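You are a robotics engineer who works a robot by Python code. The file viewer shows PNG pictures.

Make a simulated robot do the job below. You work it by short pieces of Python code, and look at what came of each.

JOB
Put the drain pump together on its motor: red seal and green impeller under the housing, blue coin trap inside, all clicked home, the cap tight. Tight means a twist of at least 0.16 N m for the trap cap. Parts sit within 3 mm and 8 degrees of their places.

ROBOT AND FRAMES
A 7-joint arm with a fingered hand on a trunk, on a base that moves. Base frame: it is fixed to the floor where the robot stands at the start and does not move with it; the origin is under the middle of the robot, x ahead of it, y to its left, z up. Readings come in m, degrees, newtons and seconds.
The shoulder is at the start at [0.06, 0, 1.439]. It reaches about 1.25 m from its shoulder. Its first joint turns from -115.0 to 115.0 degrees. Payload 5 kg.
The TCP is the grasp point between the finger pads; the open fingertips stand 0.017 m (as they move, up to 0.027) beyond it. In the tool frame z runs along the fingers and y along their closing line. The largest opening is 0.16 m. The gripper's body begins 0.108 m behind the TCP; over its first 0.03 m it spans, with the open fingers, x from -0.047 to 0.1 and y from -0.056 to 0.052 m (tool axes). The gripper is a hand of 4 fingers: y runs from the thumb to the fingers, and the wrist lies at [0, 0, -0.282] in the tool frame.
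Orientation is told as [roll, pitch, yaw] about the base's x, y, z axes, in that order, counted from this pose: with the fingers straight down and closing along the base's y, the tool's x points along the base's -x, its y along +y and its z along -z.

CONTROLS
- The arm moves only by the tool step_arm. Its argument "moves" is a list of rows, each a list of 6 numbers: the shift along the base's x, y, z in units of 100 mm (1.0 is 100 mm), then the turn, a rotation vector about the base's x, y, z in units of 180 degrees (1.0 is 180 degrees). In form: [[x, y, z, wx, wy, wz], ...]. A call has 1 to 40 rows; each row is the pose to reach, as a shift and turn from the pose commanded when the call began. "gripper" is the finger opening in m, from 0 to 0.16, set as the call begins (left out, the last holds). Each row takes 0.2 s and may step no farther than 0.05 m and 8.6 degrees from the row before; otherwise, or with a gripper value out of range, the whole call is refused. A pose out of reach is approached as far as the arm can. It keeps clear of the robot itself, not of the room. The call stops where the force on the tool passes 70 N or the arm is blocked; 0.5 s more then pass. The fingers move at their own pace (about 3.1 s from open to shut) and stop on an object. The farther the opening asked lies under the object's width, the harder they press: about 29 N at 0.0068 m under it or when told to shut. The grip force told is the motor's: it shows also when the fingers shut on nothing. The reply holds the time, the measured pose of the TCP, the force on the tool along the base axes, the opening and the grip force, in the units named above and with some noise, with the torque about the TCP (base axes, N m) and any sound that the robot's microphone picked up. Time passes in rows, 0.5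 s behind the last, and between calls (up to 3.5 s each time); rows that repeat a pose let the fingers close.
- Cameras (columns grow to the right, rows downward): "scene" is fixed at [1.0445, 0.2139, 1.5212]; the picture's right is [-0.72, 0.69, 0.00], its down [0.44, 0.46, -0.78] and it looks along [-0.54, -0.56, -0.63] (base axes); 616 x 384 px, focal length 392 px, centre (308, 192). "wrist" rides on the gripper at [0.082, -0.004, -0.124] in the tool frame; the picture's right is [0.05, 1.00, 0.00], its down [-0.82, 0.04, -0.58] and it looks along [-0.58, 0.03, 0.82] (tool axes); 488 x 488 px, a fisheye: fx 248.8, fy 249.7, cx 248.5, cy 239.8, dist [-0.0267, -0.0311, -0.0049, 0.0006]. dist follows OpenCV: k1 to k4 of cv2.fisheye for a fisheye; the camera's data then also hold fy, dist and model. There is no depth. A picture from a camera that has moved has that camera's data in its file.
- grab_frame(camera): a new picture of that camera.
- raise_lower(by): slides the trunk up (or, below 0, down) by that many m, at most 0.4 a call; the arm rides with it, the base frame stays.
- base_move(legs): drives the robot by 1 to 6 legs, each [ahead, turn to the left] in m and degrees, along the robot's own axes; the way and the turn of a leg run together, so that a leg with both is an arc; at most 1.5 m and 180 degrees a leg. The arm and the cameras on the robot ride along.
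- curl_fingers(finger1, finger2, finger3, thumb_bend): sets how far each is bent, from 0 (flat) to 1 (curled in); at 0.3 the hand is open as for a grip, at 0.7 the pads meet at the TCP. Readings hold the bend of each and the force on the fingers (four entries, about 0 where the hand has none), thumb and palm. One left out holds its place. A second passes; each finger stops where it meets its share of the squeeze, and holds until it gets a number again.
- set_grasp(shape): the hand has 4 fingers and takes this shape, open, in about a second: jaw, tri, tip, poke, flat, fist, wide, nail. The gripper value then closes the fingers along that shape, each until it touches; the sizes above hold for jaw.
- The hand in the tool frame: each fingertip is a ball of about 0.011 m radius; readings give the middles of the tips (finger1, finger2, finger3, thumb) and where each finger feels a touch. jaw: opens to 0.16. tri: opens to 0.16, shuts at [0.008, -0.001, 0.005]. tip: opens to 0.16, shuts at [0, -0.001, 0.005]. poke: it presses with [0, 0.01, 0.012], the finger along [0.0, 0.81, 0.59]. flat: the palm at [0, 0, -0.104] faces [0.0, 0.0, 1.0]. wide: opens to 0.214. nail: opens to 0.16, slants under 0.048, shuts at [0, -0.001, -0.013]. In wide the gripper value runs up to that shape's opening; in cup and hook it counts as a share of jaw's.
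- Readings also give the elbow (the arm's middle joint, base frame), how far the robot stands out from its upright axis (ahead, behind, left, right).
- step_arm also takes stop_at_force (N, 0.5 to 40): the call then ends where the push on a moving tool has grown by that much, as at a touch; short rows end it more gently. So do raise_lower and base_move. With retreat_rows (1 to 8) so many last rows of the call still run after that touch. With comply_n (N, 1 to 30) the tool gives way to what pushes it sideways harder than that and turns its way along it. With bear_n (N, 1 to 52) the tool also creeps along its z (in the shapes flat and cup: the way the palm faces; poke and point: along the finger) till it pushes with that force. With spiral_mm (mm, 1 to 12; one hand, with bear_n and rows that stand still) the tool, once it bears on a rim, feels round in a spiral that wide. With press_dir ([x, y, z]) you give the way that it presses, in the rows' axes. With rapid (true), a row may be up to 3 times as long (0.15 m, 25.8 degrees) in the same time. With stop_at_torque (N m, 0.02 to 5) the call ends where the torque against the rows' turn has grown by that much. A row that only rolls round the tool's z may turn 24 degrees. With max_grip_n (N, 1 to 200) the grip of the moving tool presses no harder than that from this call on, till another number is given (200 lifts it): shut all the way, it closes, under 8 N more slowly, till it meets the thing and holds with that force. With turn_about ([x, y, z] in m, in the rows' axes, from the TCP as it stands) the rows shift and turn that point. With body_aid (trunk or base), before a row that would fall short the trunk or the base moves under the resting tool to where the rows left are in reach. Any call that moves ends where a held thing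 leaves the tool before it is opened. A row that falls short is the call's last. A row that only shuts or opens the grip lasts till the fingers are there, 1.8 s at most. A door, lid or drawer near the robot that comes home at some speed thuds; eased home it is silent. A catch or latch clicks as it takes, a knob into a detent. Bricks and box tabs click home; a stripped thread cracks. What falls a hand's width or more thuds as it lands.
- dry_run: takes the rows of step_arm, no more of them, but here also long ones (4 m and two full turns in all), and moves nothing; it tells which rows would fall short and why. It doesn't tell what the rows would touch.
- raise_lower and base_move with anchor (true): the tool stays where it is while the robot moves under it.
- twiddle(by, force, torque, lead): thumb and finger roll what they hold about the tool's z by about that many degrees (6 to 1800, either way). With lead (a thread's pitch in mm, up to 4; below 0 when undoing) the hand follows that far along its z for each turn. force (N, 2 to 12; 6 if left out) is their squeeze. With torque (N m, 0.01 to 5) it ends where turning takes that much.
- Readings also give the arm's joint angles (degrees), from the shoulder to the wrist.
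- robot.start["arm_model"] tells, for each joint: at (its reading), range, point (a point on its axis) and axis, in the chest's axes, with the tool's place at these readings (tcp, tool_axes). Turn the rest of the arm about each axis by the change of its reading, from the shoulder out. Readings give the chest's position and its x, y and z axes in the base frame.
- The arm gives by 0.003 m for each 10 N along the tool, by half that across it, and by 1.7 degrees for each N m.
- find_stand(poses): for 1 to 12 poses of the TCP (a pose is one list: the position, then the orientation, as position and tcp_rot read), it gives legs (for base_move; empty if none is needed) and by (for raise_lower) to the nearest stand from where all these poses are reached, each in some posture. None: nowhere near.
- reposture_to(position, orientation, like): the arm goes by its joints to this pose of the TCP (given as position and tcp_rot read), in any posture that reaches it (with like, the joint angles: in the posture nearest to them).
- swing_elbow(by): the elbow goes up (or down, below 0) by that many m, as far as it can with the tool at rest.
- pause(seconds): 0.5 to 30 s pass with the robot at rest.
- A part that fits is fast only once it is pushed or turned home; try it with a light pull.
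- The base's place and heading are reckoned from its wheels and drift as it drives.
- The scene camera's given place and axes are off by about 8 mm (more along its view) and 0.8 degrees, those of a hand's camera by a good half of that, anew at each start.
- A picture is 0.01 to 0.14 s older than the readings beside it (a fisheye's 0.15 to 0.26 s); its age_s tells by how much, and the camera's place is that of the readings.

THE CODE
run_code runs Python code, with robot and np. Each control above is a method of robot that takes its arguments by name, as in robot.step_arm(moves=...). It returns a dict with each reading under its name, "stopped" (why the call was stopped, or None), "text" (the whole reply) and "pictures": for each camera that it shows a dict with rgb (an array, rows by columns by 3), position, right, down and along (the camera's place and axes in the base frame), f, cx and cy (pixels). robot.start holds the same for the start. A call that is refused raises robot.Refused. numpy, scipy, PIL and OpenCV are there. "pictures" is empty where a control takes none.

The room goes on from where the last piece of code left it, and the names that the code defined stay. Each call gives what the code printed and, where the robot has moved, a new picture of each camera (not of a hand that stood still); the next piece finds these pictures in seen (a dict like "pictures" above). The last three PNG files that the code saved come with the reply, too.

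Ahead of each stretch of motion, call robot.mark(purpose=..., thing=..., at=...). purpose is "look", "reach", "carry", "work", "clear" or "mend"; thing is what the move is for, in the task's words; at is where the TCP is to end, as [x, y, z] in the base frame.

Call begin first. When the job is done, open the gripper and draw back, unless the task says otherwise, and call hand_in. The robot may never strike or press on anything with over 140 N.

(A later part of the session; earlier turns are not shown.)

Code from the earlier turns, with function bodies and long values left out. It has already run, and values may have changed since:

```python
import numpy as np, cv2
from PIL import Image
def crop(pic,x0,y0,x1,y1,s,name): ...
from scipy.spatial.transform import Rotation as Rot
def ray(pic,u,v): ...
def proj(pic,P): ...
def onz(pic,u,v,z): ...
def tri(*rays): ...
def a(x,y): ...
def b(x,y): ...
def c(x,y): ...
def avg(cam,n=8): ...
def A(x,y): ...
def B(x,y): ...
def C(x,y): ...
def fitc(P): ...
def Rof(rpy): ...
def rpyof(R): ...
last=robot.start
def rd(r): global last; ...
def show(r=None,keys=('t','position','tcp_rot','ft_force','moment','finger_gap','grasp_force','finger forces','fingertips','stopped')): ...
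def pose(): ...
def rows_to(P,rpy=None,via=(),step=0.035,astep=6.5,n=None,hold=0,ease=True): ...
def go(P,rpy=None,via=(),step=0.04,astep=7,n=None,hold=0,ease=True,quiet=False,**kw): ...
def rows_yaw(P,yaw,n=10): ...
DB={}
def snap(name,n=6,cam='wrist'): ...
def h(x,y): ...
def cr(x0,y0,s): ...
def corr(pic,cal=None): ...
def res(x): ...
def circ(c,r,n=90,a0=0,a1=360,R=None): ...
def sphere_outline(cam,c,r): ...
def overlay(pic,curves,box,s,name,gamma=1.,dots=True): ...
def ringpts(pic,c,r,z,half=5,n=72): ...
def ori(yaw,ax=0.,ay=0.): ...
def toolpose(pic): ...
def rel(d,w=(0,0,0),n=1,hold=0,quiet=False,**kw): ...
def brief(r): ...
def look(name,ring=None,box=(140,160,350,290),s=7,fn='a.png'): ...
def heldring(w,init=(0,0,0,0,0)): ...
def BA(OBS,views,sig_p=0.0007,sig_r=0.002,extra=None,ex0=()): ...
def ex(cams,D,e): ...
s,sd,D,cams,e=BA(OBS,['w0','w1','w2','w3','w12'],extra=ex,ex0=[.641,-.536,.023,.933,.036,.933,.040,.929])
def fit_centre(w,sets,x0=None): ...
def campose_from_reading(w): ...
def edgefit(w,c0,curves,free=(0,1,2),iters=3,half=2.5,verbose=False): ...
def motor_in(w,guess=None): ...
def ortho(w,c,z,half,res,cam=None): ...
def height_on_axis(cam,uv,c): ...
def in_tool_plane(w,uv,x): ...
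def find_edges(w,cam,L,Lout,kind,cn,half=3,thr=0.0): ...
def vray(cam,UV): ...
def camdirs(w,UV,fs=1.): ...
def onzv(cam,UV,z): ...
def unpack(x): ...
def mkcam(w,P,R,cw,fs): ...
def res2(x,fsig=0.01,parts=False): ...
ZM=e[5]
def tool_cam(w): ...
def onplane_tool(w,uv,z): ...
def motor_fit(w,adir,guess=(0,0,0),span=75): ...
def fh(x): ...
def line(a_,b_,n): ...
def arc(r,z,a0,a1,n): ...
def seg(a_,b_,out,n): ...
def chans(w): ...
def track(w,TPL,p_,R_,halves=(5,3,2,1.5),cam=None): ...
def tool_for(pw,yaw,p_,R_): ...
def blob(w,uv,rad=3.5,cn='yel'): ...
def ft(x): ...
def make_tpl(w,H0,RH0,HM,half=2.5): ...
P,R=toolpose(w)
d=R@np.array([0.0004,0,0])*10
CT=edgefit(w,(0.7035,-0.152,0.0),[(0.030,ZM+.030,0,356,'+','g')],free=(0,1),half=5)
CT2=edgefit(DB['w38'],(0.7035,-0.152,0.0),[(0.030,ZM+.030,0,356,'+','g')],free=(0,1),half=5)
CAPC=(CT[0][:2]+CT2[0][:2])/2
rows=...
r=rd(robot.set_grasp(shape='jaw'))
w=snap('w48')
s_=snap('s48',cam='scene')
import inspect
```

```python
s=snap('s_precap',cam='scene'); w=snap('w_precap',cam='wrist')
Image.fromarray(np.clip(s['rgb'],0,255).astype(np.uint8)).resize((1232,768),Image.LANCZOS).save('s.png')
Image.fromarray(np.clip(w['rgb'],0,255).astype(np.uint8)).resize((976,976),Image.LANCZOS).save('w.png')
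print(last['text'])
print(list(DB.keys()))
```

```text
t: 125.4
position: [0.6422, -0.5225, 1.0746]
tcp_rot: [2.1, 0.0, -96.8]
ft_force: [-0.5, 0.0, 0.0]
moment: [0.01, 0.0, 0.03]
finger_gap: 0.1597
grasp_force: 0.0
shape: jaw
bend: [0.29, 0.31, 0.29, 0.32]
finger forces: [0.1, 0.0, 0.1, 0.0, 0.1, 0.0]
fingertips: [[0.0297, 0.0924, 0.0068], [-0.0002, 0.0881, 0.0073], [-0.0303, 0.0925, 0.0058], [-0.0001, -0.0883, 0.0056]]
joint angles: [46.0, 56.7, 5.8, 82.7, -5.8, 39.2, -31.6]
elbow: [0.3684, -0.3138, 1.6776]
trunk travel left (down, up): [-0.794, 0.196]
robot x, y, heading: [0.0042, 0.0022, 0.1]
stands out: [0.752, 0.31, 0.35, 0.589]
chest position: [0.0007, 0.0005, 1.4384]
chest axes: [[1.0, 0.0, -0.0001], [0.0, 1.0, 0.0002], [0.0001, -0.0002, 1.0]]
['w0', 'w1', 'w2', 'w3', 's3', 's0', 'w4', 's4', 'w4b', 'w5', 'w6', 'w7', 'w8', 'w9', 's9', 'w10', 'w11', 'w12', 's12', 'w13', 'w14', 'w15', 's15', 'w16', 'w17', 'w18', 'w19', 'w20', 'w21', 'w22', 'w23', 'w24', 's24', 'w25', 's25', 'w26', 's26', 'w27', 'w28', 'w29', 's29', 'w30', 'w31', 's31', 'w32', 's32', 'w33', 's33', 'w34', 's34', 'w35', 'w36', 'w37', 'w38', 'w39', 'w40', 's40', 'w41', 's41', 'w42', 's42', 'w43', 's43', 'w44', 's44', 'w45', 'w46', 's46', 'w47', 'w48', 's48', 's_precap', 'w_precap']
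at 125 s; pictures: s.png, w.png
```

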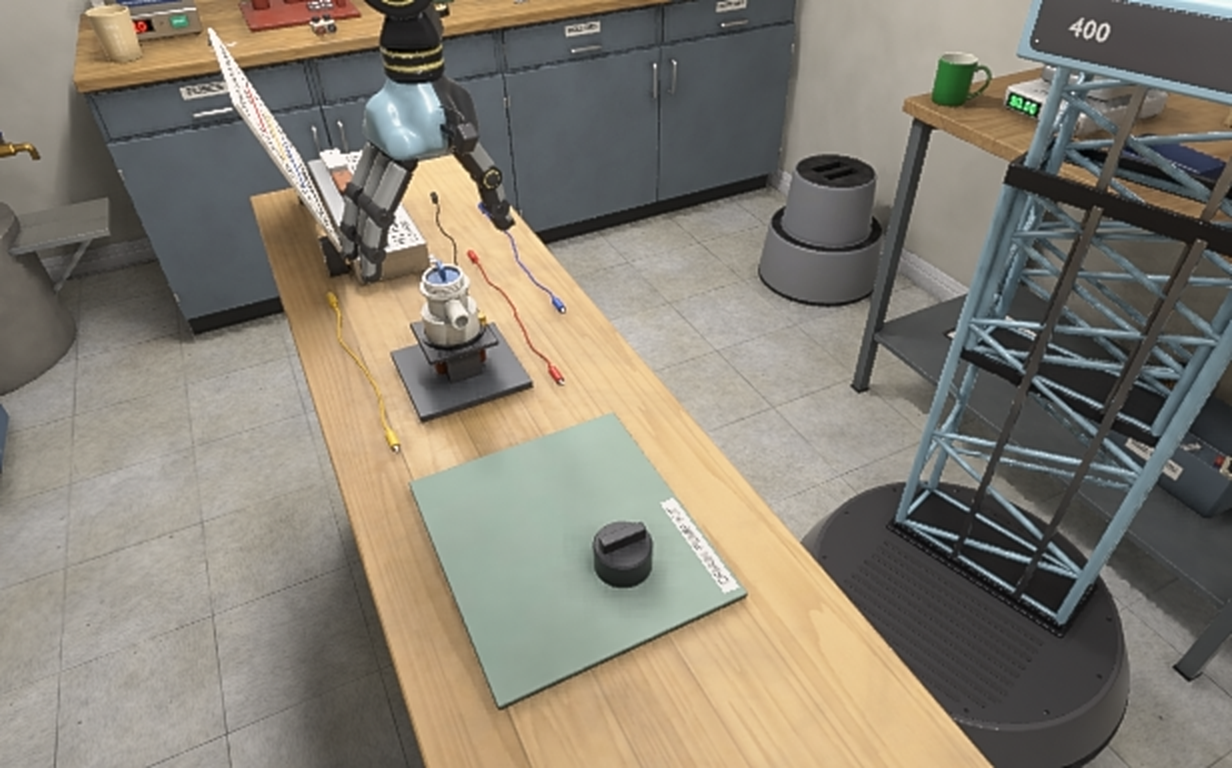

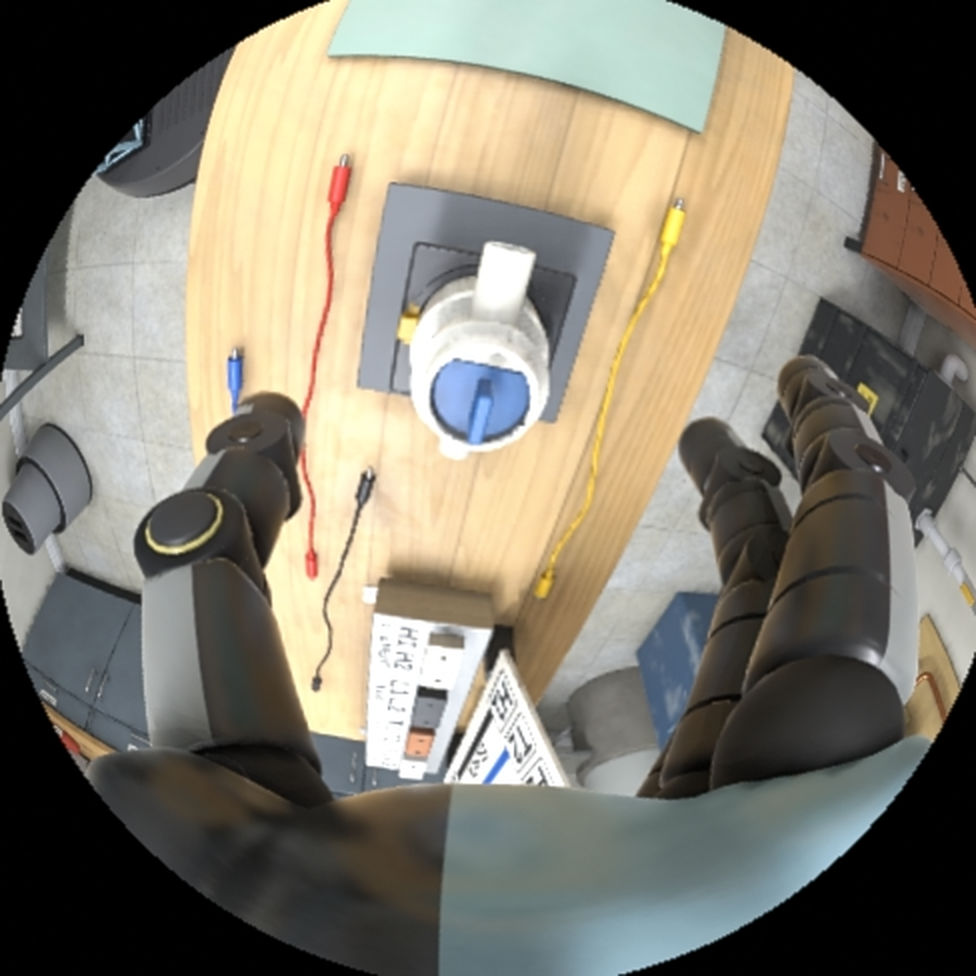

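```python
robot.mark(purpose='reach',thing='trap cap',at=[0.7035,-0.153,0.894])
r=go([0.7035,-0.153,0.945],[0,0,340],via=[[0.668,-0.37,1.05]],hold=2,gripper=0.085,quiet=True); brief(r)
w=snap('w49'); s=snap('s49',cam='scene')
c=np.array([0.7035,-0.153,0])
overlay(w,[circ(c+[0,0,ZM],0.03),circ(c+[0,0,ZM+0.03],0.03)],(144,120,344,320),5,'o.png',gamma=0.6)
crop(w,144,120,344,320,5,'c.png')
```

```text
t: 129.0
position: [0.7031, -0.153, 0.9461]
tcp_rot: [-0.2, 0.1, -19.6]
ft_force: [0.1, 0.0, 0.5]
mean force: [-0.08, 0.17, 0.11]
moment: [-0.02, -0.01, 0.01]
finger_gap: 0.0851
grasp_force: 0.0
bend: [0.49, 0.49, 0.49, 0.49]
finger forces: [0.0, 0.0, 0.0, 0.0, 0.1, 0.1]
fingertips: [[0.0292, 0.0525, 0.0057], [0.0002, 0.0518, 0.0062], [-0.03, 0.0527, 0.0056], [0.0001, -0.055, 0.0044]]
joint angles: [23.6, 62.1, 13.5, 98.0, -31.0, 23.8, -58.8]
joints allow a turn about the tool's z of: [310.0, -140.0]
at 129 s; pictures: scene, wrist, o.png, c.png
```

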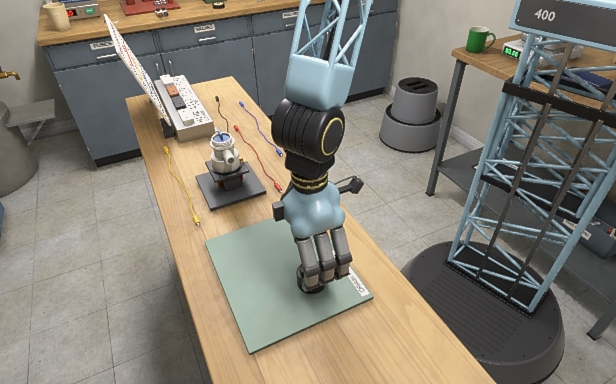

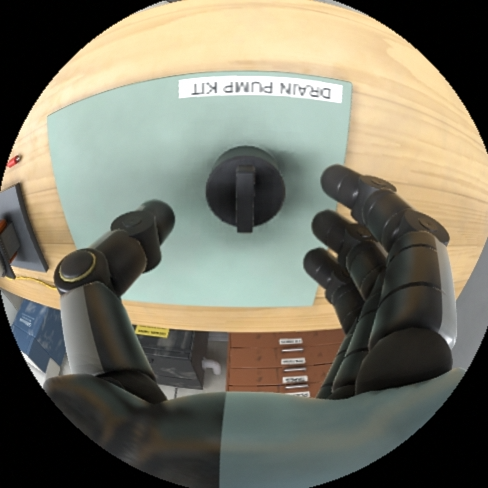

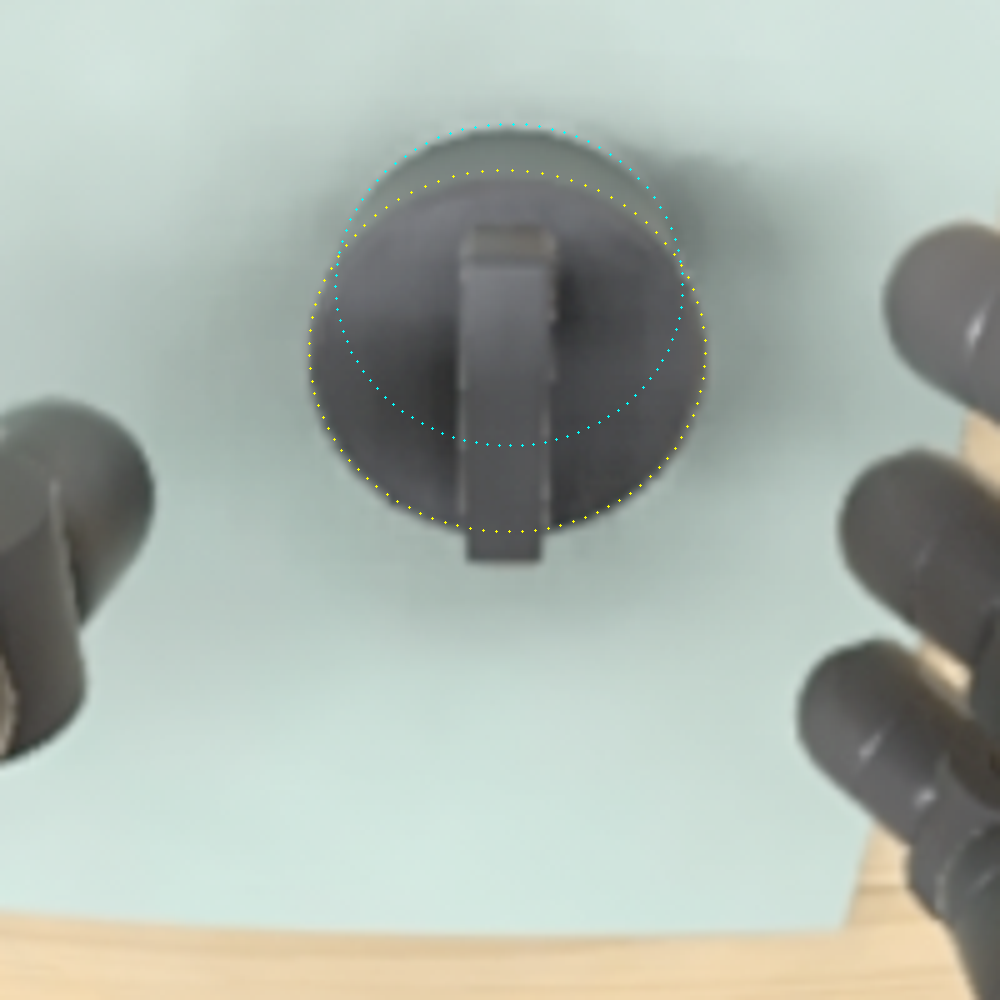

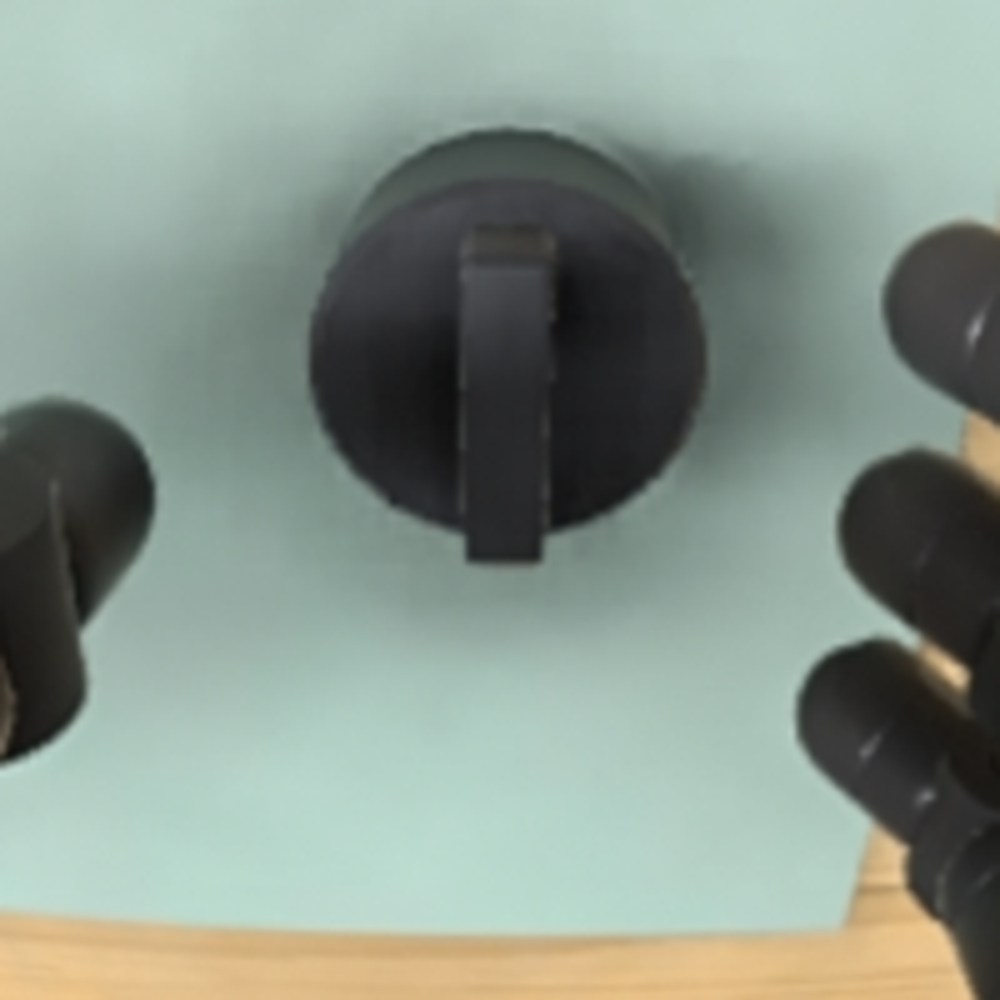

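```python
w=DB['w49'];cam=corr(w);print(cam['position'],w['tcp'])
best=[]
for r_ in (0.029,0.0295,0.030,0.0305):
  for h in (0.030,0.031,0.032,0.033):
    x,res,n=edgefit(w,[0.7040,-0.153,ZM],[(r_,0,160-50,160+50,'+','g'),(r_,h,160+62,160+160,'+','g'),(r_,h,160+200,160+298,'+','g'),(r_,h,160-40,160+40,'+','g')],free=(0,1),half=2.5)
    best.append((res,r_,h,x.round(4),n))
for b in sorted(best,key=lambda b:b[0])[:6]:print(b)
```

```text
[ 0.6313 -0.1291  1.0703] [ 0.7031 -0.153   0.9461]
(np.float64(0.10223288828594107), 0.03, 0.031, array([ 0.7042, -0.1532,  0.8683]), 93)
(np.float64(0.2036085606583368), 0.03, 0.03, array([ 0.7044, -0.1533,  0.8683]), 93)
(np.float64(0.20443411565649677), 0.0295, 0.033, array([ 0.7034, -0.153 ,  0.8683]), 93)
(np.float64(0.29624246091770345), 0.03, 0.032, array([ 0.704 , -0.1532,  0.8683]), 93)
(np.float64(0.29831898561584236), 0.0295, 0.032, array([ 0.7036, -0.1531,  0.8683]), 93)
(np.float64(0.2999037573278859), 0.0305, 0.031, array([ 0.7047, -0.1534,  0.8683]), 93)
at 129 s; pictures: none, as the robot has not moved
```

```python
C0=np.array([0.7042,-0.1532,ZM])
f=cr(144,120,5)
for z in (0.043,0.045,0.047):
    P=np.array([onz(cam,*f(u,v),ZM+z) for u,v in [(462,265),(553,265),(541,561),(467,561)]])
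    print(z,(P.mean(0)-C0).round(4),np.linalg.norm(P[0]-P[3]).round(4),np.linalg.norm(P[0]-P[1]).round(4),np.linalg.norm(P[2]-P[3]).round(4),np.degrees(np.arctan2(*((P[2]+P[3]-P[0]-P[1])[1::-1]))).round(1))
print((np.array([onz(cam,*f(u,v),ZM+0.031) for u,v in [(465,227),(550,227)]]).mean(0)-C0).round(4))
```

```text
0.043 [ 0.0027 -0.0009  0.043 ] 0.0473 0.0122 0.0113 -17.5
0.045 [ 0.0017 -0.0006  0.045 ] 0.0467 0.0121 0.0111 -17.5
0.047 [ 0.0008 -0.0003  0.047 ] 0.0462 0.0119 0.011 -17.5
[-0.0215  0.0065  0.031 ]
at 129 s; pictures: none, as the robot has not moved
```

```python
w=DB['w49']
RC0=Rot.from_euler('z',-17.5,degrees=True).as_matrix()
hb=0.0487
CM=[(arc(0.03,0,177.5-48,177.5+48,20),'+','g'),
    (arc(0.03,0.031,177.5+62,177.5+160,24),'+','g'),(arc(0.03,0.031,177.5+200,177.5+298,24),'+','g'),
    (arc(0.03,0.031,177.5-42,177.5+42,18),'+','g'),
    (seg((0.0229,-0.004,hb),(0.0229,0.004,hb),(1,0,0),4),'+','g'),
    (seg((0.0195,0.0056,hb),(0.022,0.0056,hb),(0,1,0),2),'+','g'),(seg((0.0195,-0.0056,hb),(0.022,-0.0056,hb),(0,-1,0),2),'+','g'),
    (seg((-0.021,0.0058,hb),(-0.003,0.0058,hb),(0,1,0),8),'-','g'),(seg((-0.014,-0.0058,hb),(0.008,-0.0058,hb),(0,-1,0),8),'-','g')]
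CT=make_tpl(w,C0,RC0,CM)
pt,Rt=toolpose(w)
p_=Rt.T@(C0-pt);R_=Rt.T@RC0
o=track(w,CT,p_,R_);print('\n',p_.round(4),o[0].round(4),Rot.from_matrix(o[1]@R_.T).as_rotvec(degrees=True).round(2),o[2:])
ty=np.array([np.cos(np.radians(70)),np.sin(np.radians(70)),0])
G=np.array([0.7042,-0.1532,0.8935])+0.0008*ty
robot.mark(purpose='reach',thing='trap cap',at=[float(x) for x in G])
r=go(G,[0,0,340],step=0.02,hold=1,gripper=0.074,stop_at_force=None,quiet=True) if False else go(G,[0,0,340],step=0.02,hold=2,gripper=0.074,quiet=True); brief(r)
w=snap('w50');pt,Rt=toolpose(w)
o=track(w,CT,Rt.T@(C0-pt),Rt.T@RC0);print(o[0].round(4),(Rt@o[1][:,2]).round(3),o[2:])
crop(w,120,140,370,390,4,'c.png')
```

```text
20 20 | 24 24 | 24 24 | 18 18 | 4 4 | 2 2 | 2 2 | 8 8 | 8 8 | 
 [-0.0007 -0.0001  0.0783] [-0.0007 -0.0001  0.0783] [0.   0.01 0.01] (np.float64(0.0007804191766920778), 110, array([0.0001, 0.0001, 0.0001, 0.0018, 0.0021, 0.0029]))
t: 130.3
position: [0.7058, -0.153, 0.8931]
tcp_rot: [-0.1, 0.2, -20.1]
ft_force: [-0.1, 0.5, -0.3]
mean force: [0.19, -0.02, -0.37]
moment: [0.0, 0.02, 0.01]
finger_gap: 0.0731
grasp_force: 0.2
bend: [0.52, 0.52, 0.52, 0.52]
finger forces: [0.0, 0.1, 0.0, 0.0, 0.1, 0.0]
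fingertips: [[0.0296, 0.0468, 0.0062], [-0.0004, 0.0472, 0.0063], [-0.0298, 0.0469, 0.0057], [-0.0003, -0.0491, 0.0045]]
joint angles: [22.4, 67.6, 12.0, 94.5, -31.5, 21.6, -57.9]
joints allow a turn about the tool's z of: [310.0, -140.0]
[ 0.0011 -0.0015  0.0241] [0.002 0.004 1.   ] (np.float64(0.18560407493220824), 95, array([0.0001, 0.0001, 0.0001, 0.0018, 0.0022, 0.003 ]))
at 130 s; pictures: scene, wrist, c.png
```

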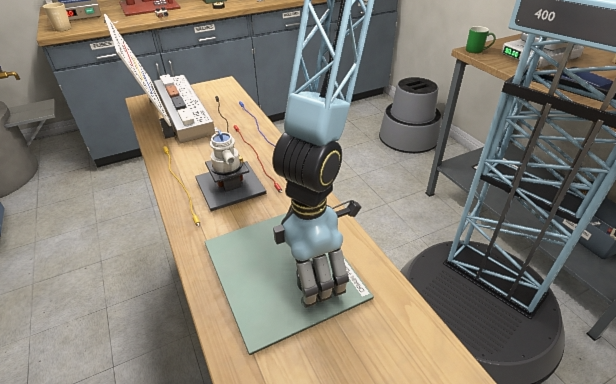

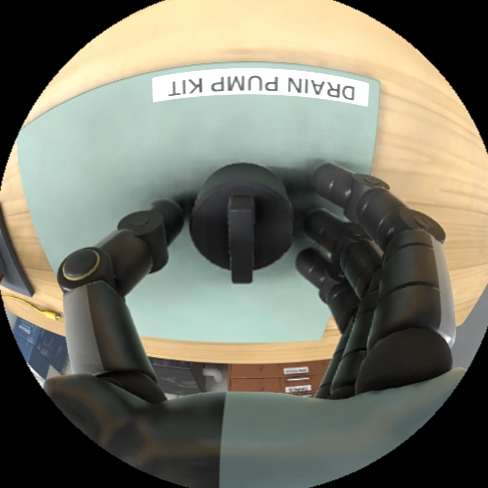

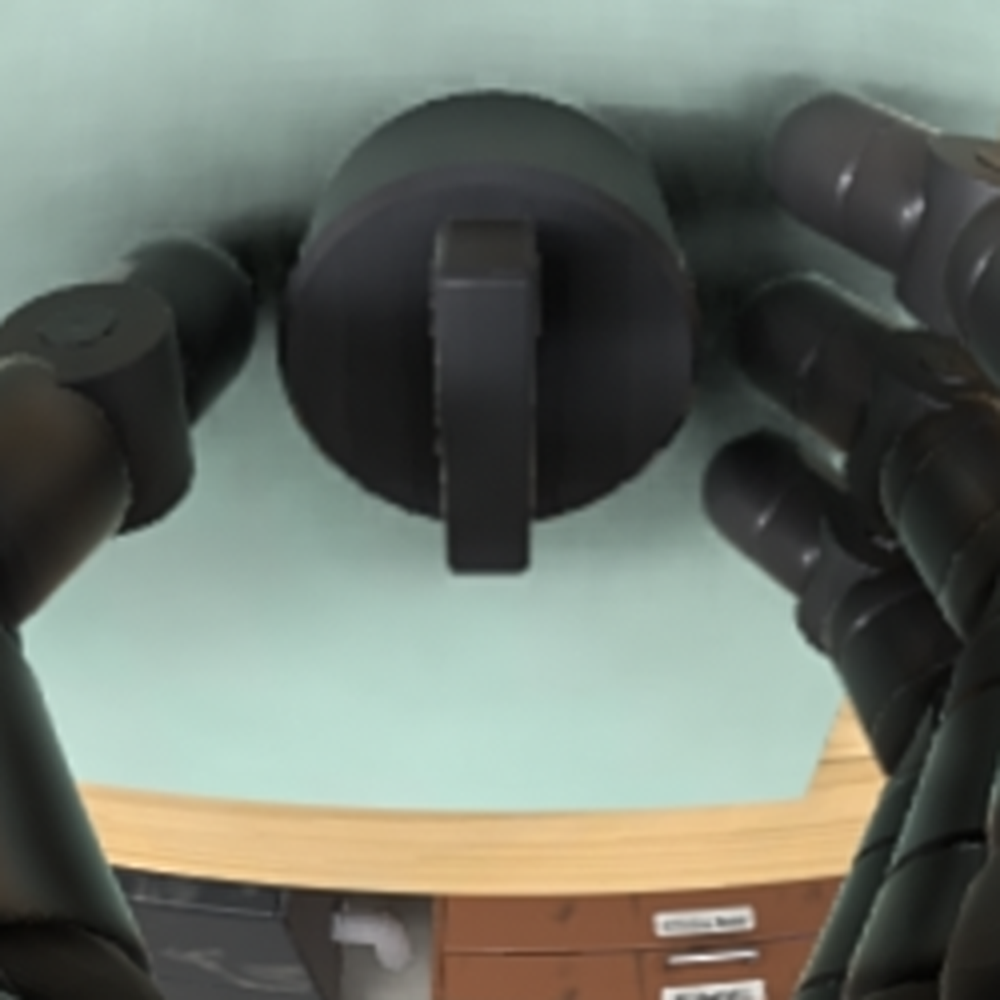

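```python
r=rel([0,0,0],n=1,hold=5,gripper=0.0,max_grip_n=10)
w=snap('w51');o=track(w,CT,o[0],o[1]);pt,Rt=toolpose(w)
print(o[0].round(4),o[1][:,2].round(3),(Rt@o[1][:,2]).round(3),o[2:])
crop(w,120,140,370,390,4,'c.png')
```

```text
t: 132.8
position: [0.7057, -0.153, 0.893]
tcp_rot: [-0.1, 0.2, -20.1]
ft_force: [0.8, 0.3, 0.0]
mean force: [0.12, 0.1, 0.24]
moment: [0.01, 0.0, 0.01]
finger_gap: 0.0459
grasp_force: 10.0
bend: [0.63, 0.56, 0.64, 0.56]
finger forces: [3.1, 1.5, 2.0, 0.1, 7.0, 0.0]
fingertips: [[0.0303, 0.0239, 0.0061], [-0.0001, 0.0376, 0.006], [-0.0299, 0.0223, 0.0056], [0.0, -0.0404, 0.0043]]
touch: [[0.0242, 0.0186, 0.0055], [0.002, 0.0287, 0.006], [-0.0238, 0.0152, 0.0053], [0.0002, -0.0307, 0.0036]]
joint angles: [22.4, 67.5, 11.9, 94.6, -31.5, 21.6, -57.9]
joints allow a turn about the tool's z of: [310.0, -140.0]
[ 0.0012 -0.0012  0.0244] [ 0.01   0.004 -1.   ] [0.    0.005 1.   ] (np.float64(0.2575731205581119), 79, array([0.0001, 0.0001, 0.0001, 0.0021, 0.0038, 0.0033]))
at 133 s; pictures: scene, wrist, c.png
```

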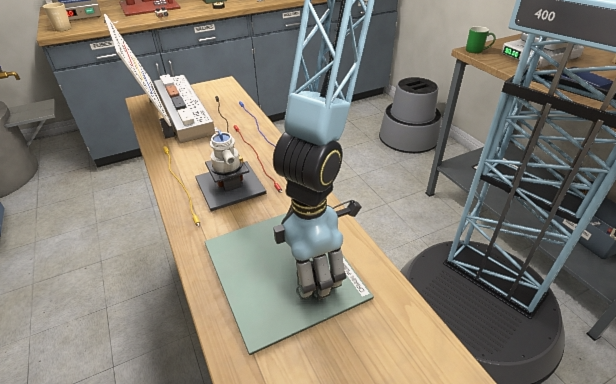

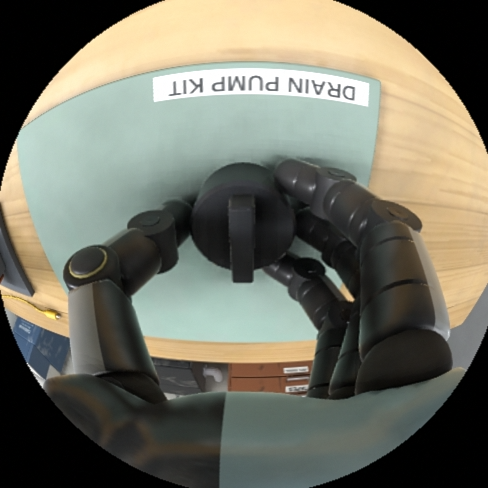

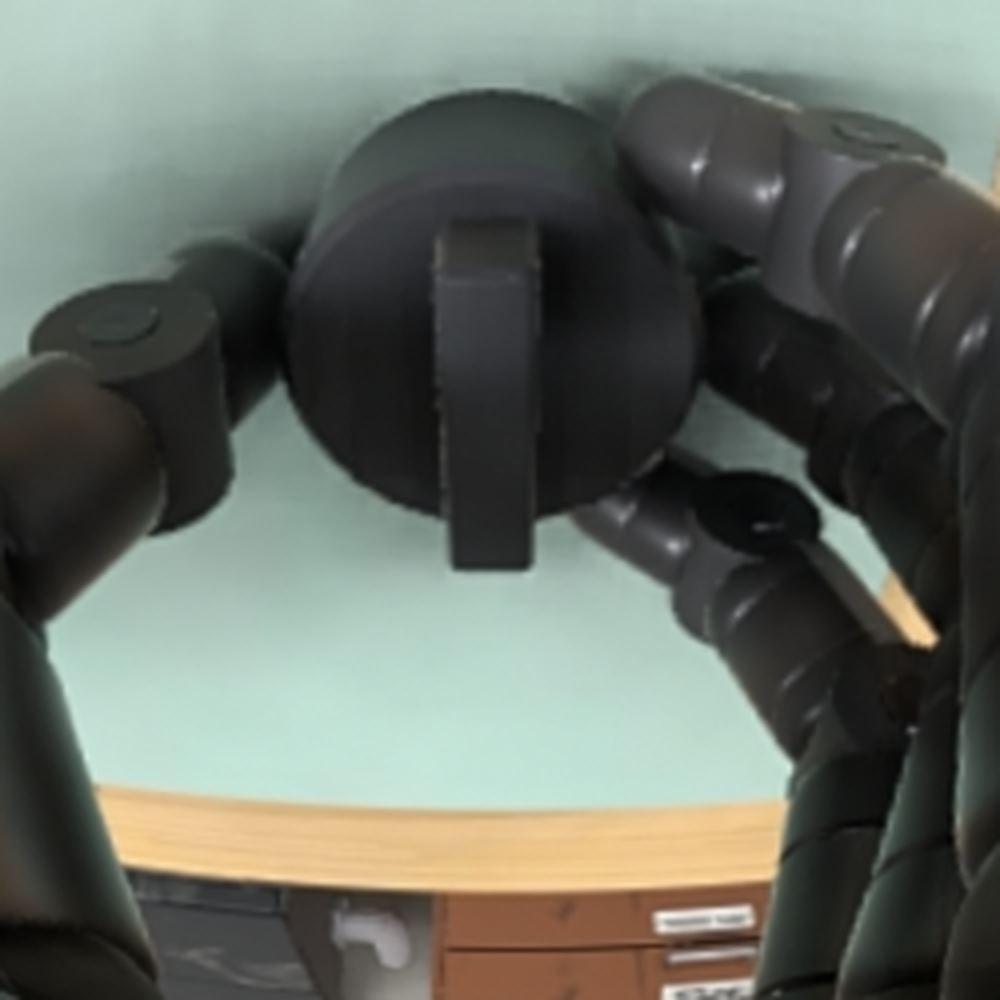

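```python
sc=corr(DB['s_precap'])
print('board foot',onz(sc,175,135,ZM-0.003).round(3),'box corner',onz(sc,212,133,ZM-0.003).round(3))
pC,RC=o[0],o[1]
H=np.array([0.6398,-0.5338,1.0715])
robot.mark(purpose='carry',thing='trap cap',at=[0.6398,-0.5338,1.035])
via=[[0.702,-0.175,0.96],[0.672,-0.36,1.072]]
rows=rows_to(H,[0,0,420],via,0.04,7,None,2,True)
print(robot.dry_run(moves=rows)['text'])
p0=pose()[0];print((p0+np.array(rows)[:,:3]/10).round(3))
```

```text
board foot [ 0.618 -0.871  0.865] box corner [ 0.527 -0.798  0.865]
every row is in reach
fingertips at the last pose, as now bent (base frame): [[0.604, -0.547, 1.067], [0.607, -0.514, 1.067], [0.636, -0.496, 1.067], [0.674, -0.553, 1.068]]
[[ 0.705 -0.156  0.905]
 [ 0.704 -0.161  0.924]
 [ 0.703 -0.169  0.948]
 [ 0.701 -0.183  0.974]
 [ 0.697 -0.205  1.   ]
 [ 0.693 -0.233  1.023]
 [ 0.687 -0.267  1.043]
 [ 0.682 -0.303  1.058]
 [ 0.675 -0.341  1.068]
 [ 0.669 -0.379  1.075]
 [ 0.662 -0.415  1.077]
 [ 0.656 -0.448  1.078]
 [ 0.651 -0.478  1.076]
 [ 0.646 -0.502  1.074]
 [ 0.642 -0.521  1.073]
 [ 0.64  -0.534  1.072]
 [ 0.64  -0.534  1.072]
 [ 0.64  -0.534  1.072]]
at 133 s; pictures: scene, wrist
```

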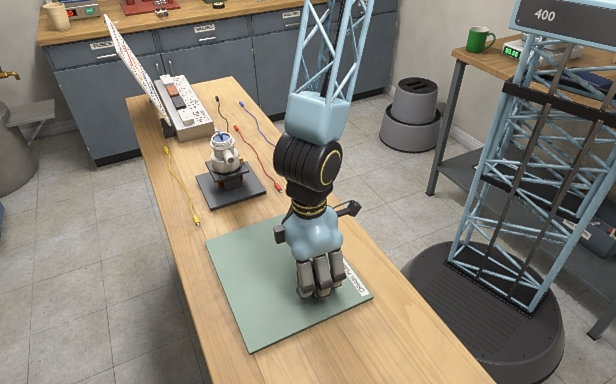

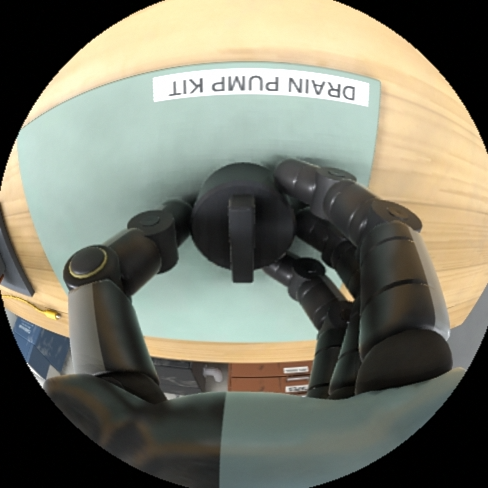

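```python
Rg=Rof([0,0,60])
H=np.array([0.6398,-0.5338,1.047])-Rg@pC
r=go(H,[0,0,420],via=via,hold=2,quiet=True);brief(r)
w=snap('w52');s=snap('s52',cam='scene');o=track(w,CT,pC,RC);pt,Rt=toolpose(w)
print(o[0].round(4),o[1][:,2].round(3),(Rt@o[1][:,2]).round(3),o[2:],'cap bottom',(pt+Rt@o[0]).round(4))
B=np.array([0.6398,-0.5338,0])
overlay(w,[circ(B+[0,0,1.0025],0.03),circ(B+[0,0,1.015],0.0245),circ(pt+Rt@o[0],0.03)],(144,90,344,290),5,'o.png')
crop(w,144,90,344,290,5,'c.png')
crop(s,170,60,290,200,7,'s.png')
```

```text
t: 136.8
position: [0.639, -0.5317, 1.0719]
tcp_rot: [0.1, 0.1, 59.9]
ft_force: [0.5, -0.1, -0.3]
mean force: [0.01, -0.43, -0.46]
moment: [0.01, 0.01, -0.01]
finger_gap: 0.0456
grasp_force: 10.1
bend: [0.63, 0.56, 0.65, 0.56]
finger forces: [3.4, 2.4, 2.7, 0.0, 8.8, 0.0]
fingertips: [[0.0303, 0.0239, 0.0061], [-0.0001, 0.0376, 0.006], [-0.0301, 0.0208, 0.0059], [0.0, -0.0404, 0.0043]]
touch: [[0.0244, 0.0194, 0.0064], [0.0022, 0.0289, 0.0063], [-0.0225, 0.0164, 0.006], [0.0003, -0.0299, 0.0038]]
joint angles: [65.7, 65.4, 39.3, 80.2, -47.4, 51.6, -162.7]
joints allow a turn about the tool's z of: [360.0, -10.0]
[ 0.0013 -0.0002  0.0234] [-0.004 -0.019 -1.   ] [ 0.024 -0.004  1.   ] (np.float64(0.29894225168632427), 59, array([0.0002, 0.0001, 0.0002, 0.0029, 0.0047, 0.0037])) cap bottom [ 0.6396 -0.5317  1.0484]
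at 137 s; pictures: scene, wrist, o.png, c.png, s.png
```

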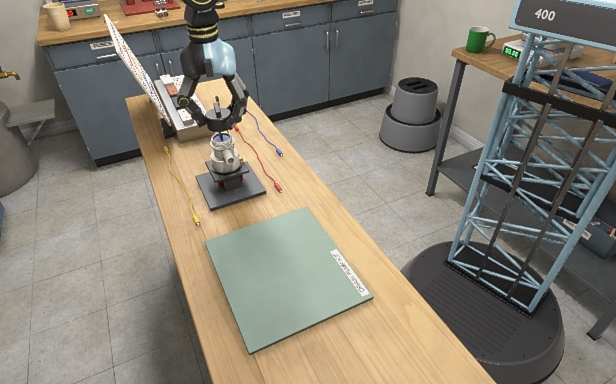

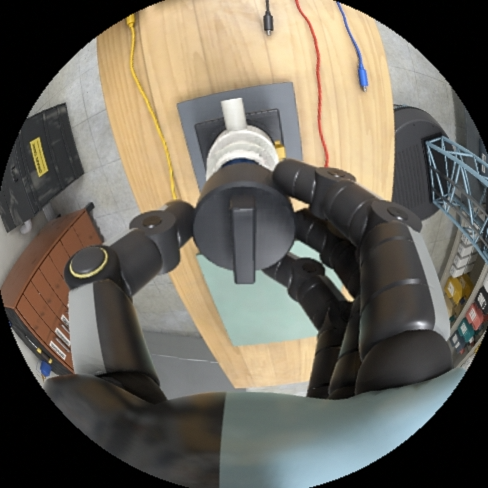

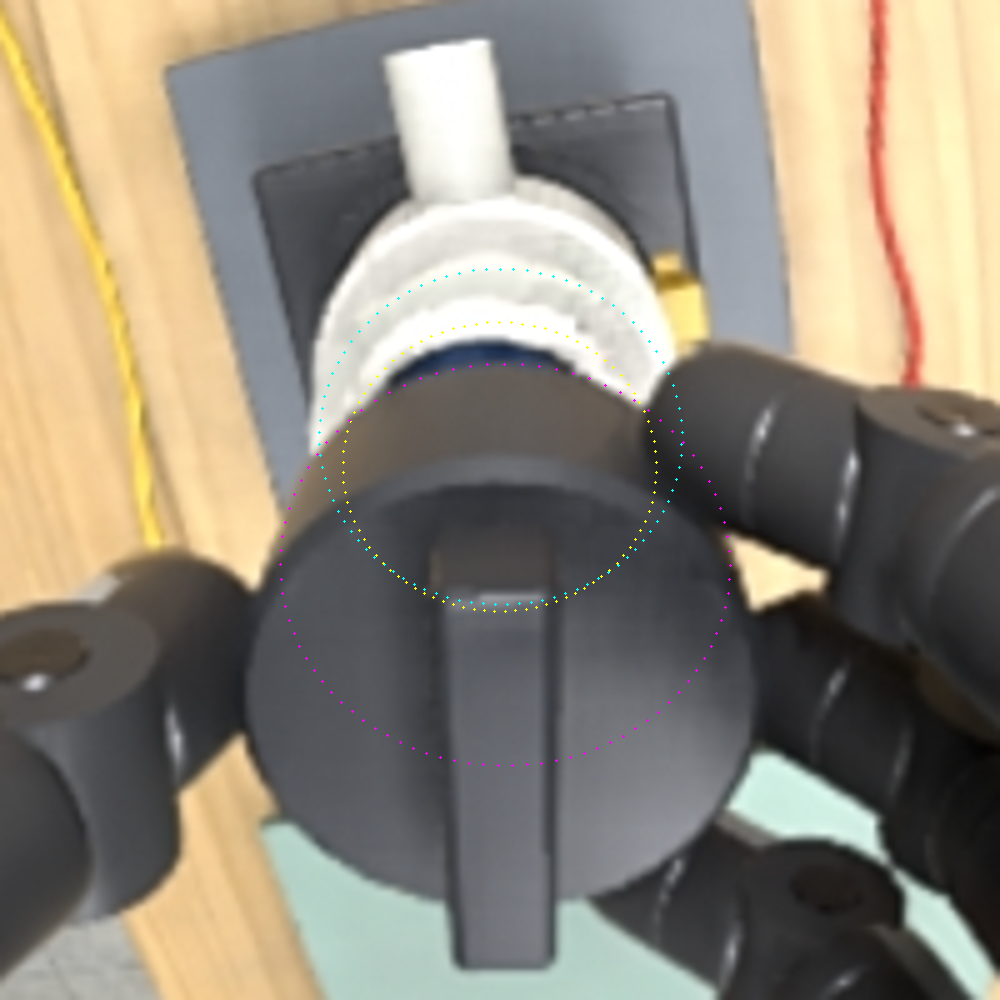

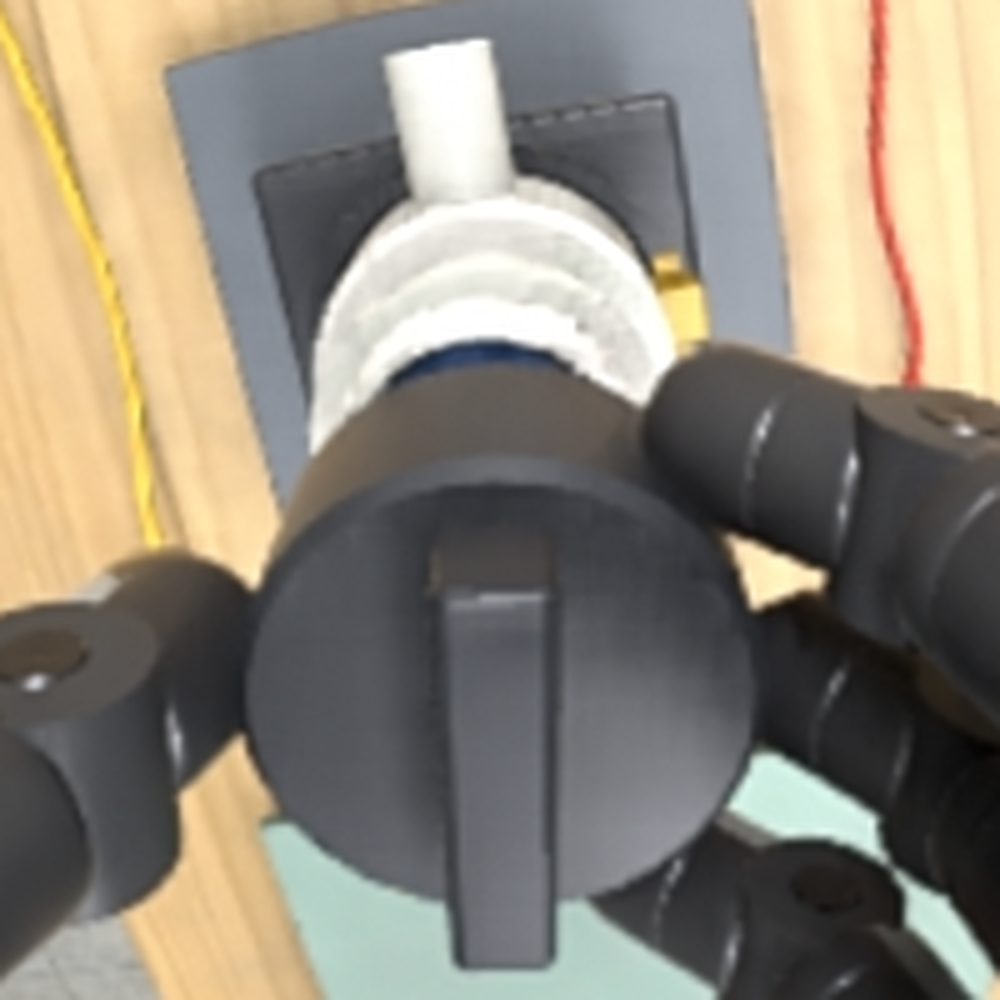

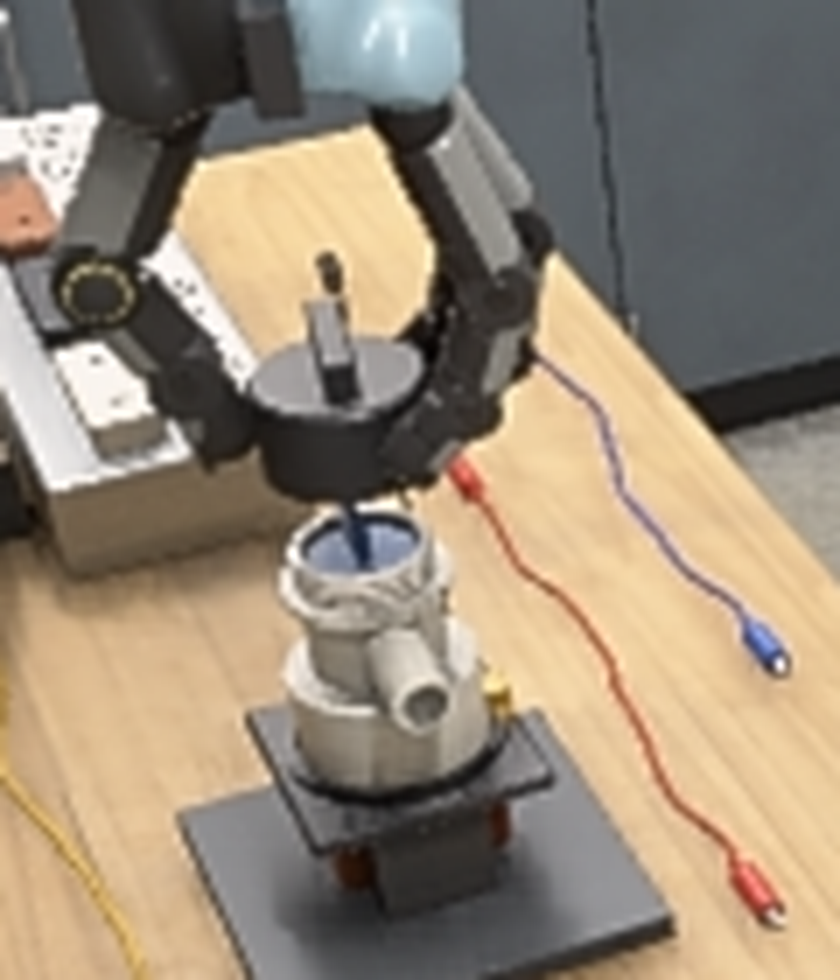

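```python
w0=DB['w_precap'];w=DB['w52']
c0=corr(w0);print(c0['position'])
crop(w0,190,120,290,240,8,'c.png')
# inner rim (dark/blue -> white) on the earlier picture
for r_ in (0.020,0.0205,0.021,0.0215,0.022):
    x,res,n=edgefit(w0,[0.6398,-0.5338,0],[(r_,1.015,120,225,'+','g'),(r_,1.015,285,385,'+','g')],free=(0,1))
    x2,res2,n2=edgefit(w,[0.6398,-0.5338,0],[(r_,1.015,240-35,240+28,'+','g')],free=(0,1))
    print(r_,x.round(4),round(res,2),n,'|',x2.round(4),round(res2,2),n2)
overlay(w0,[circ(B+[0,0,1.0025],0.03),circ(B+[0,0,1.015],0.0245),circ(B+[0,0,1.015],0.021),circ(B+[0,0,0.968],0.039)],(190,120,290,240),8,'o.png',gamma=2.5)
overlay(w,[circ(B+[0,0,1.0025],0.03),circ(B+[0,0,1.015],0.0245),circ(B+[0,0,1.015],0.021),circ(B+[0,0,0.968],0.039)],(190,100,290,200),10,'o2.png',gamma=2.5)
```

```text
[ 0.646  -0.4452  1.1988]
0.02 [ 0.6395 -0.5354  0.    ] 0.84 51 | [ 0.6401 -0.5361  0.    ] 0.11 15
0.0205 [ 0.6398 -0.5347  0.    ] 0.3 51 | [ 0.6404 -0.5357  0.    ] 0.13 15
0.021 [ 0.6399 -0.5343  0.    ] 0.2 51 | [ 0.6407 -0.5353  0.    ] 0.11 15
0.0215 [ 0.6405 -0.5342  0.    ] 0.48 51 | [ 0.6411 -0.5349  0.    ] 0.16 15
0.022 [ 0.6387 -0.5338  0.    ] 0.26 30 | [ 0.6413 -0.5344  0.    ] 0.09 15
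at 137 s; pictures: c.png, o.png, o2.png
```

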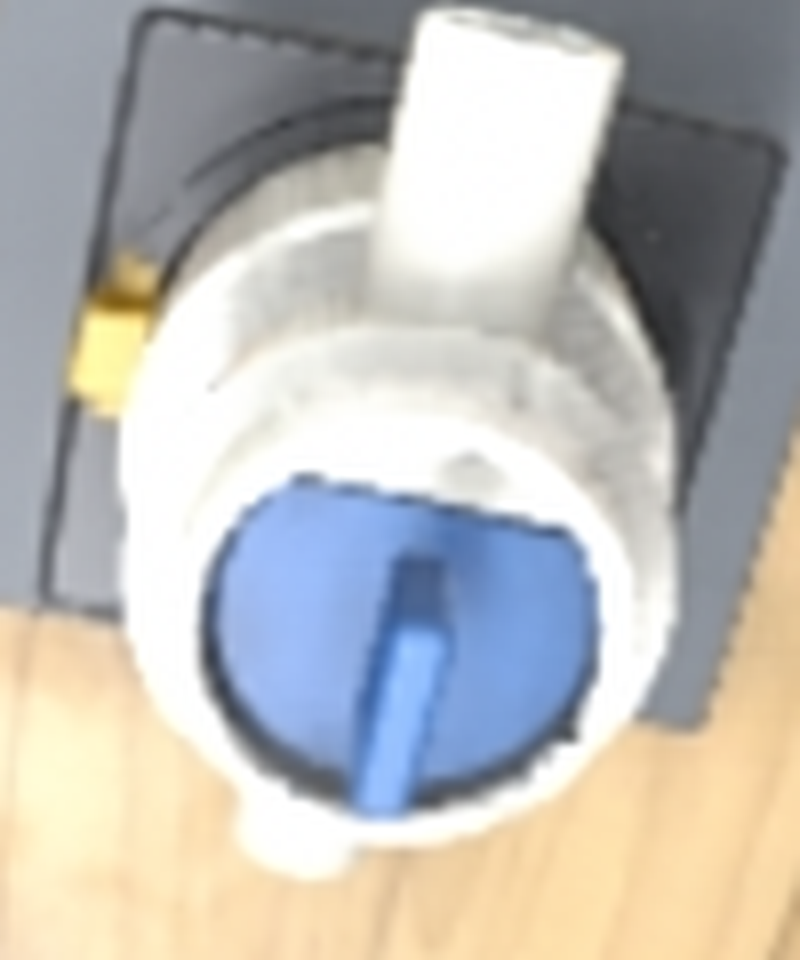

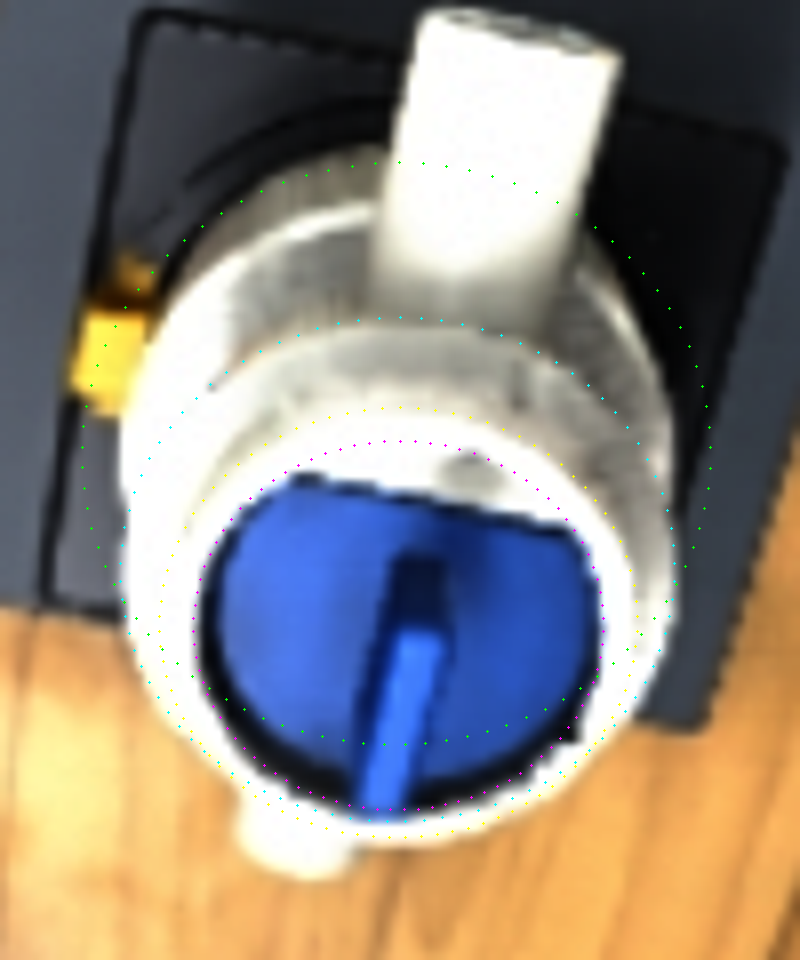

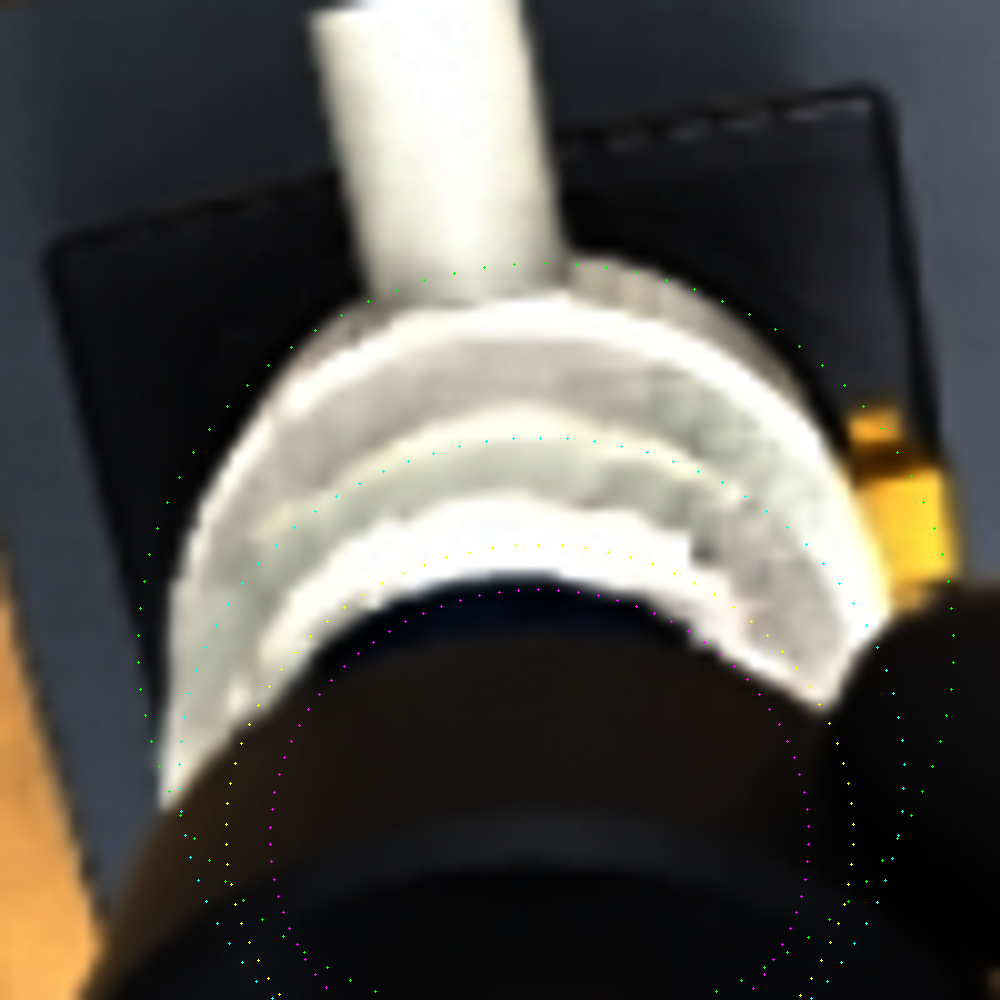

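```python
CT2=[CT[i] for i in (0,1,2,4,5,6)]
def trk(w,T,p,R):
    o=track(w,T,p,R,halves=(3,2,1.5));return o
for k in ('w50','w51','w52'):
    o=trk(DB[k],CT2,pC,RC);print(k,o[0].round(4),o[1][:,2].round(3),round(o[2],2),o[3],o[4].round(4))
w=DB['w52'];pt,Rt=toolpose(w)
P=lambda L:(pt+(o[0]+L@o[1].T)@Rt.T)
bar=np.concatenate([line(np.array(a),np.array(b),12) for a,b in [((-.0229,-.0057,hb),(.0229,-.0057,hb)),((-.0229,.0057,hb),(.0229,.0057,hb)),((.0229,-.0057,hb),(.0229,.0057,hb)),((-.0229,-.0057,hb),(-.0229,.0057,hb))]])
overlay(w,[P(circ((0,0,0),0.03)),P(circ((0,0,0.031),0.03)),P(bar)],(180,150,310,295),7,'o.png',gamma=0.7)
print('cap bottom',(pt+Rt@o[0]).round(4),(Rt@o[1][:,2]).round(3))
```

```text
w50 [ 0.0011 -0.0012  0.0241] [ 0.005 -0.012 -1.   ] 0.18 67 [0.0001 0.0001 0.0001 0.0058 0.0068 0.0112]
w51 [ 0.0012 -0.0012  0.0243] [ 0.022  0.003 -1.   ] 0.24 58 [0.0001 0.0001 0.0002 0.0094 0.0079 0.018 ]
w52 [ 0.0016 -0.0002  0.0229] [ 0.021 -0.012 -1.   ] 0.17 46 [0.0001 0.0001 0.0002 0.0065 0.0068 0.0112]
cap bottom [ 0.6394 -0.5319  1.0489] [ 0.005 -0.023  1.   ]
at 137 s; pictures: o.png
```

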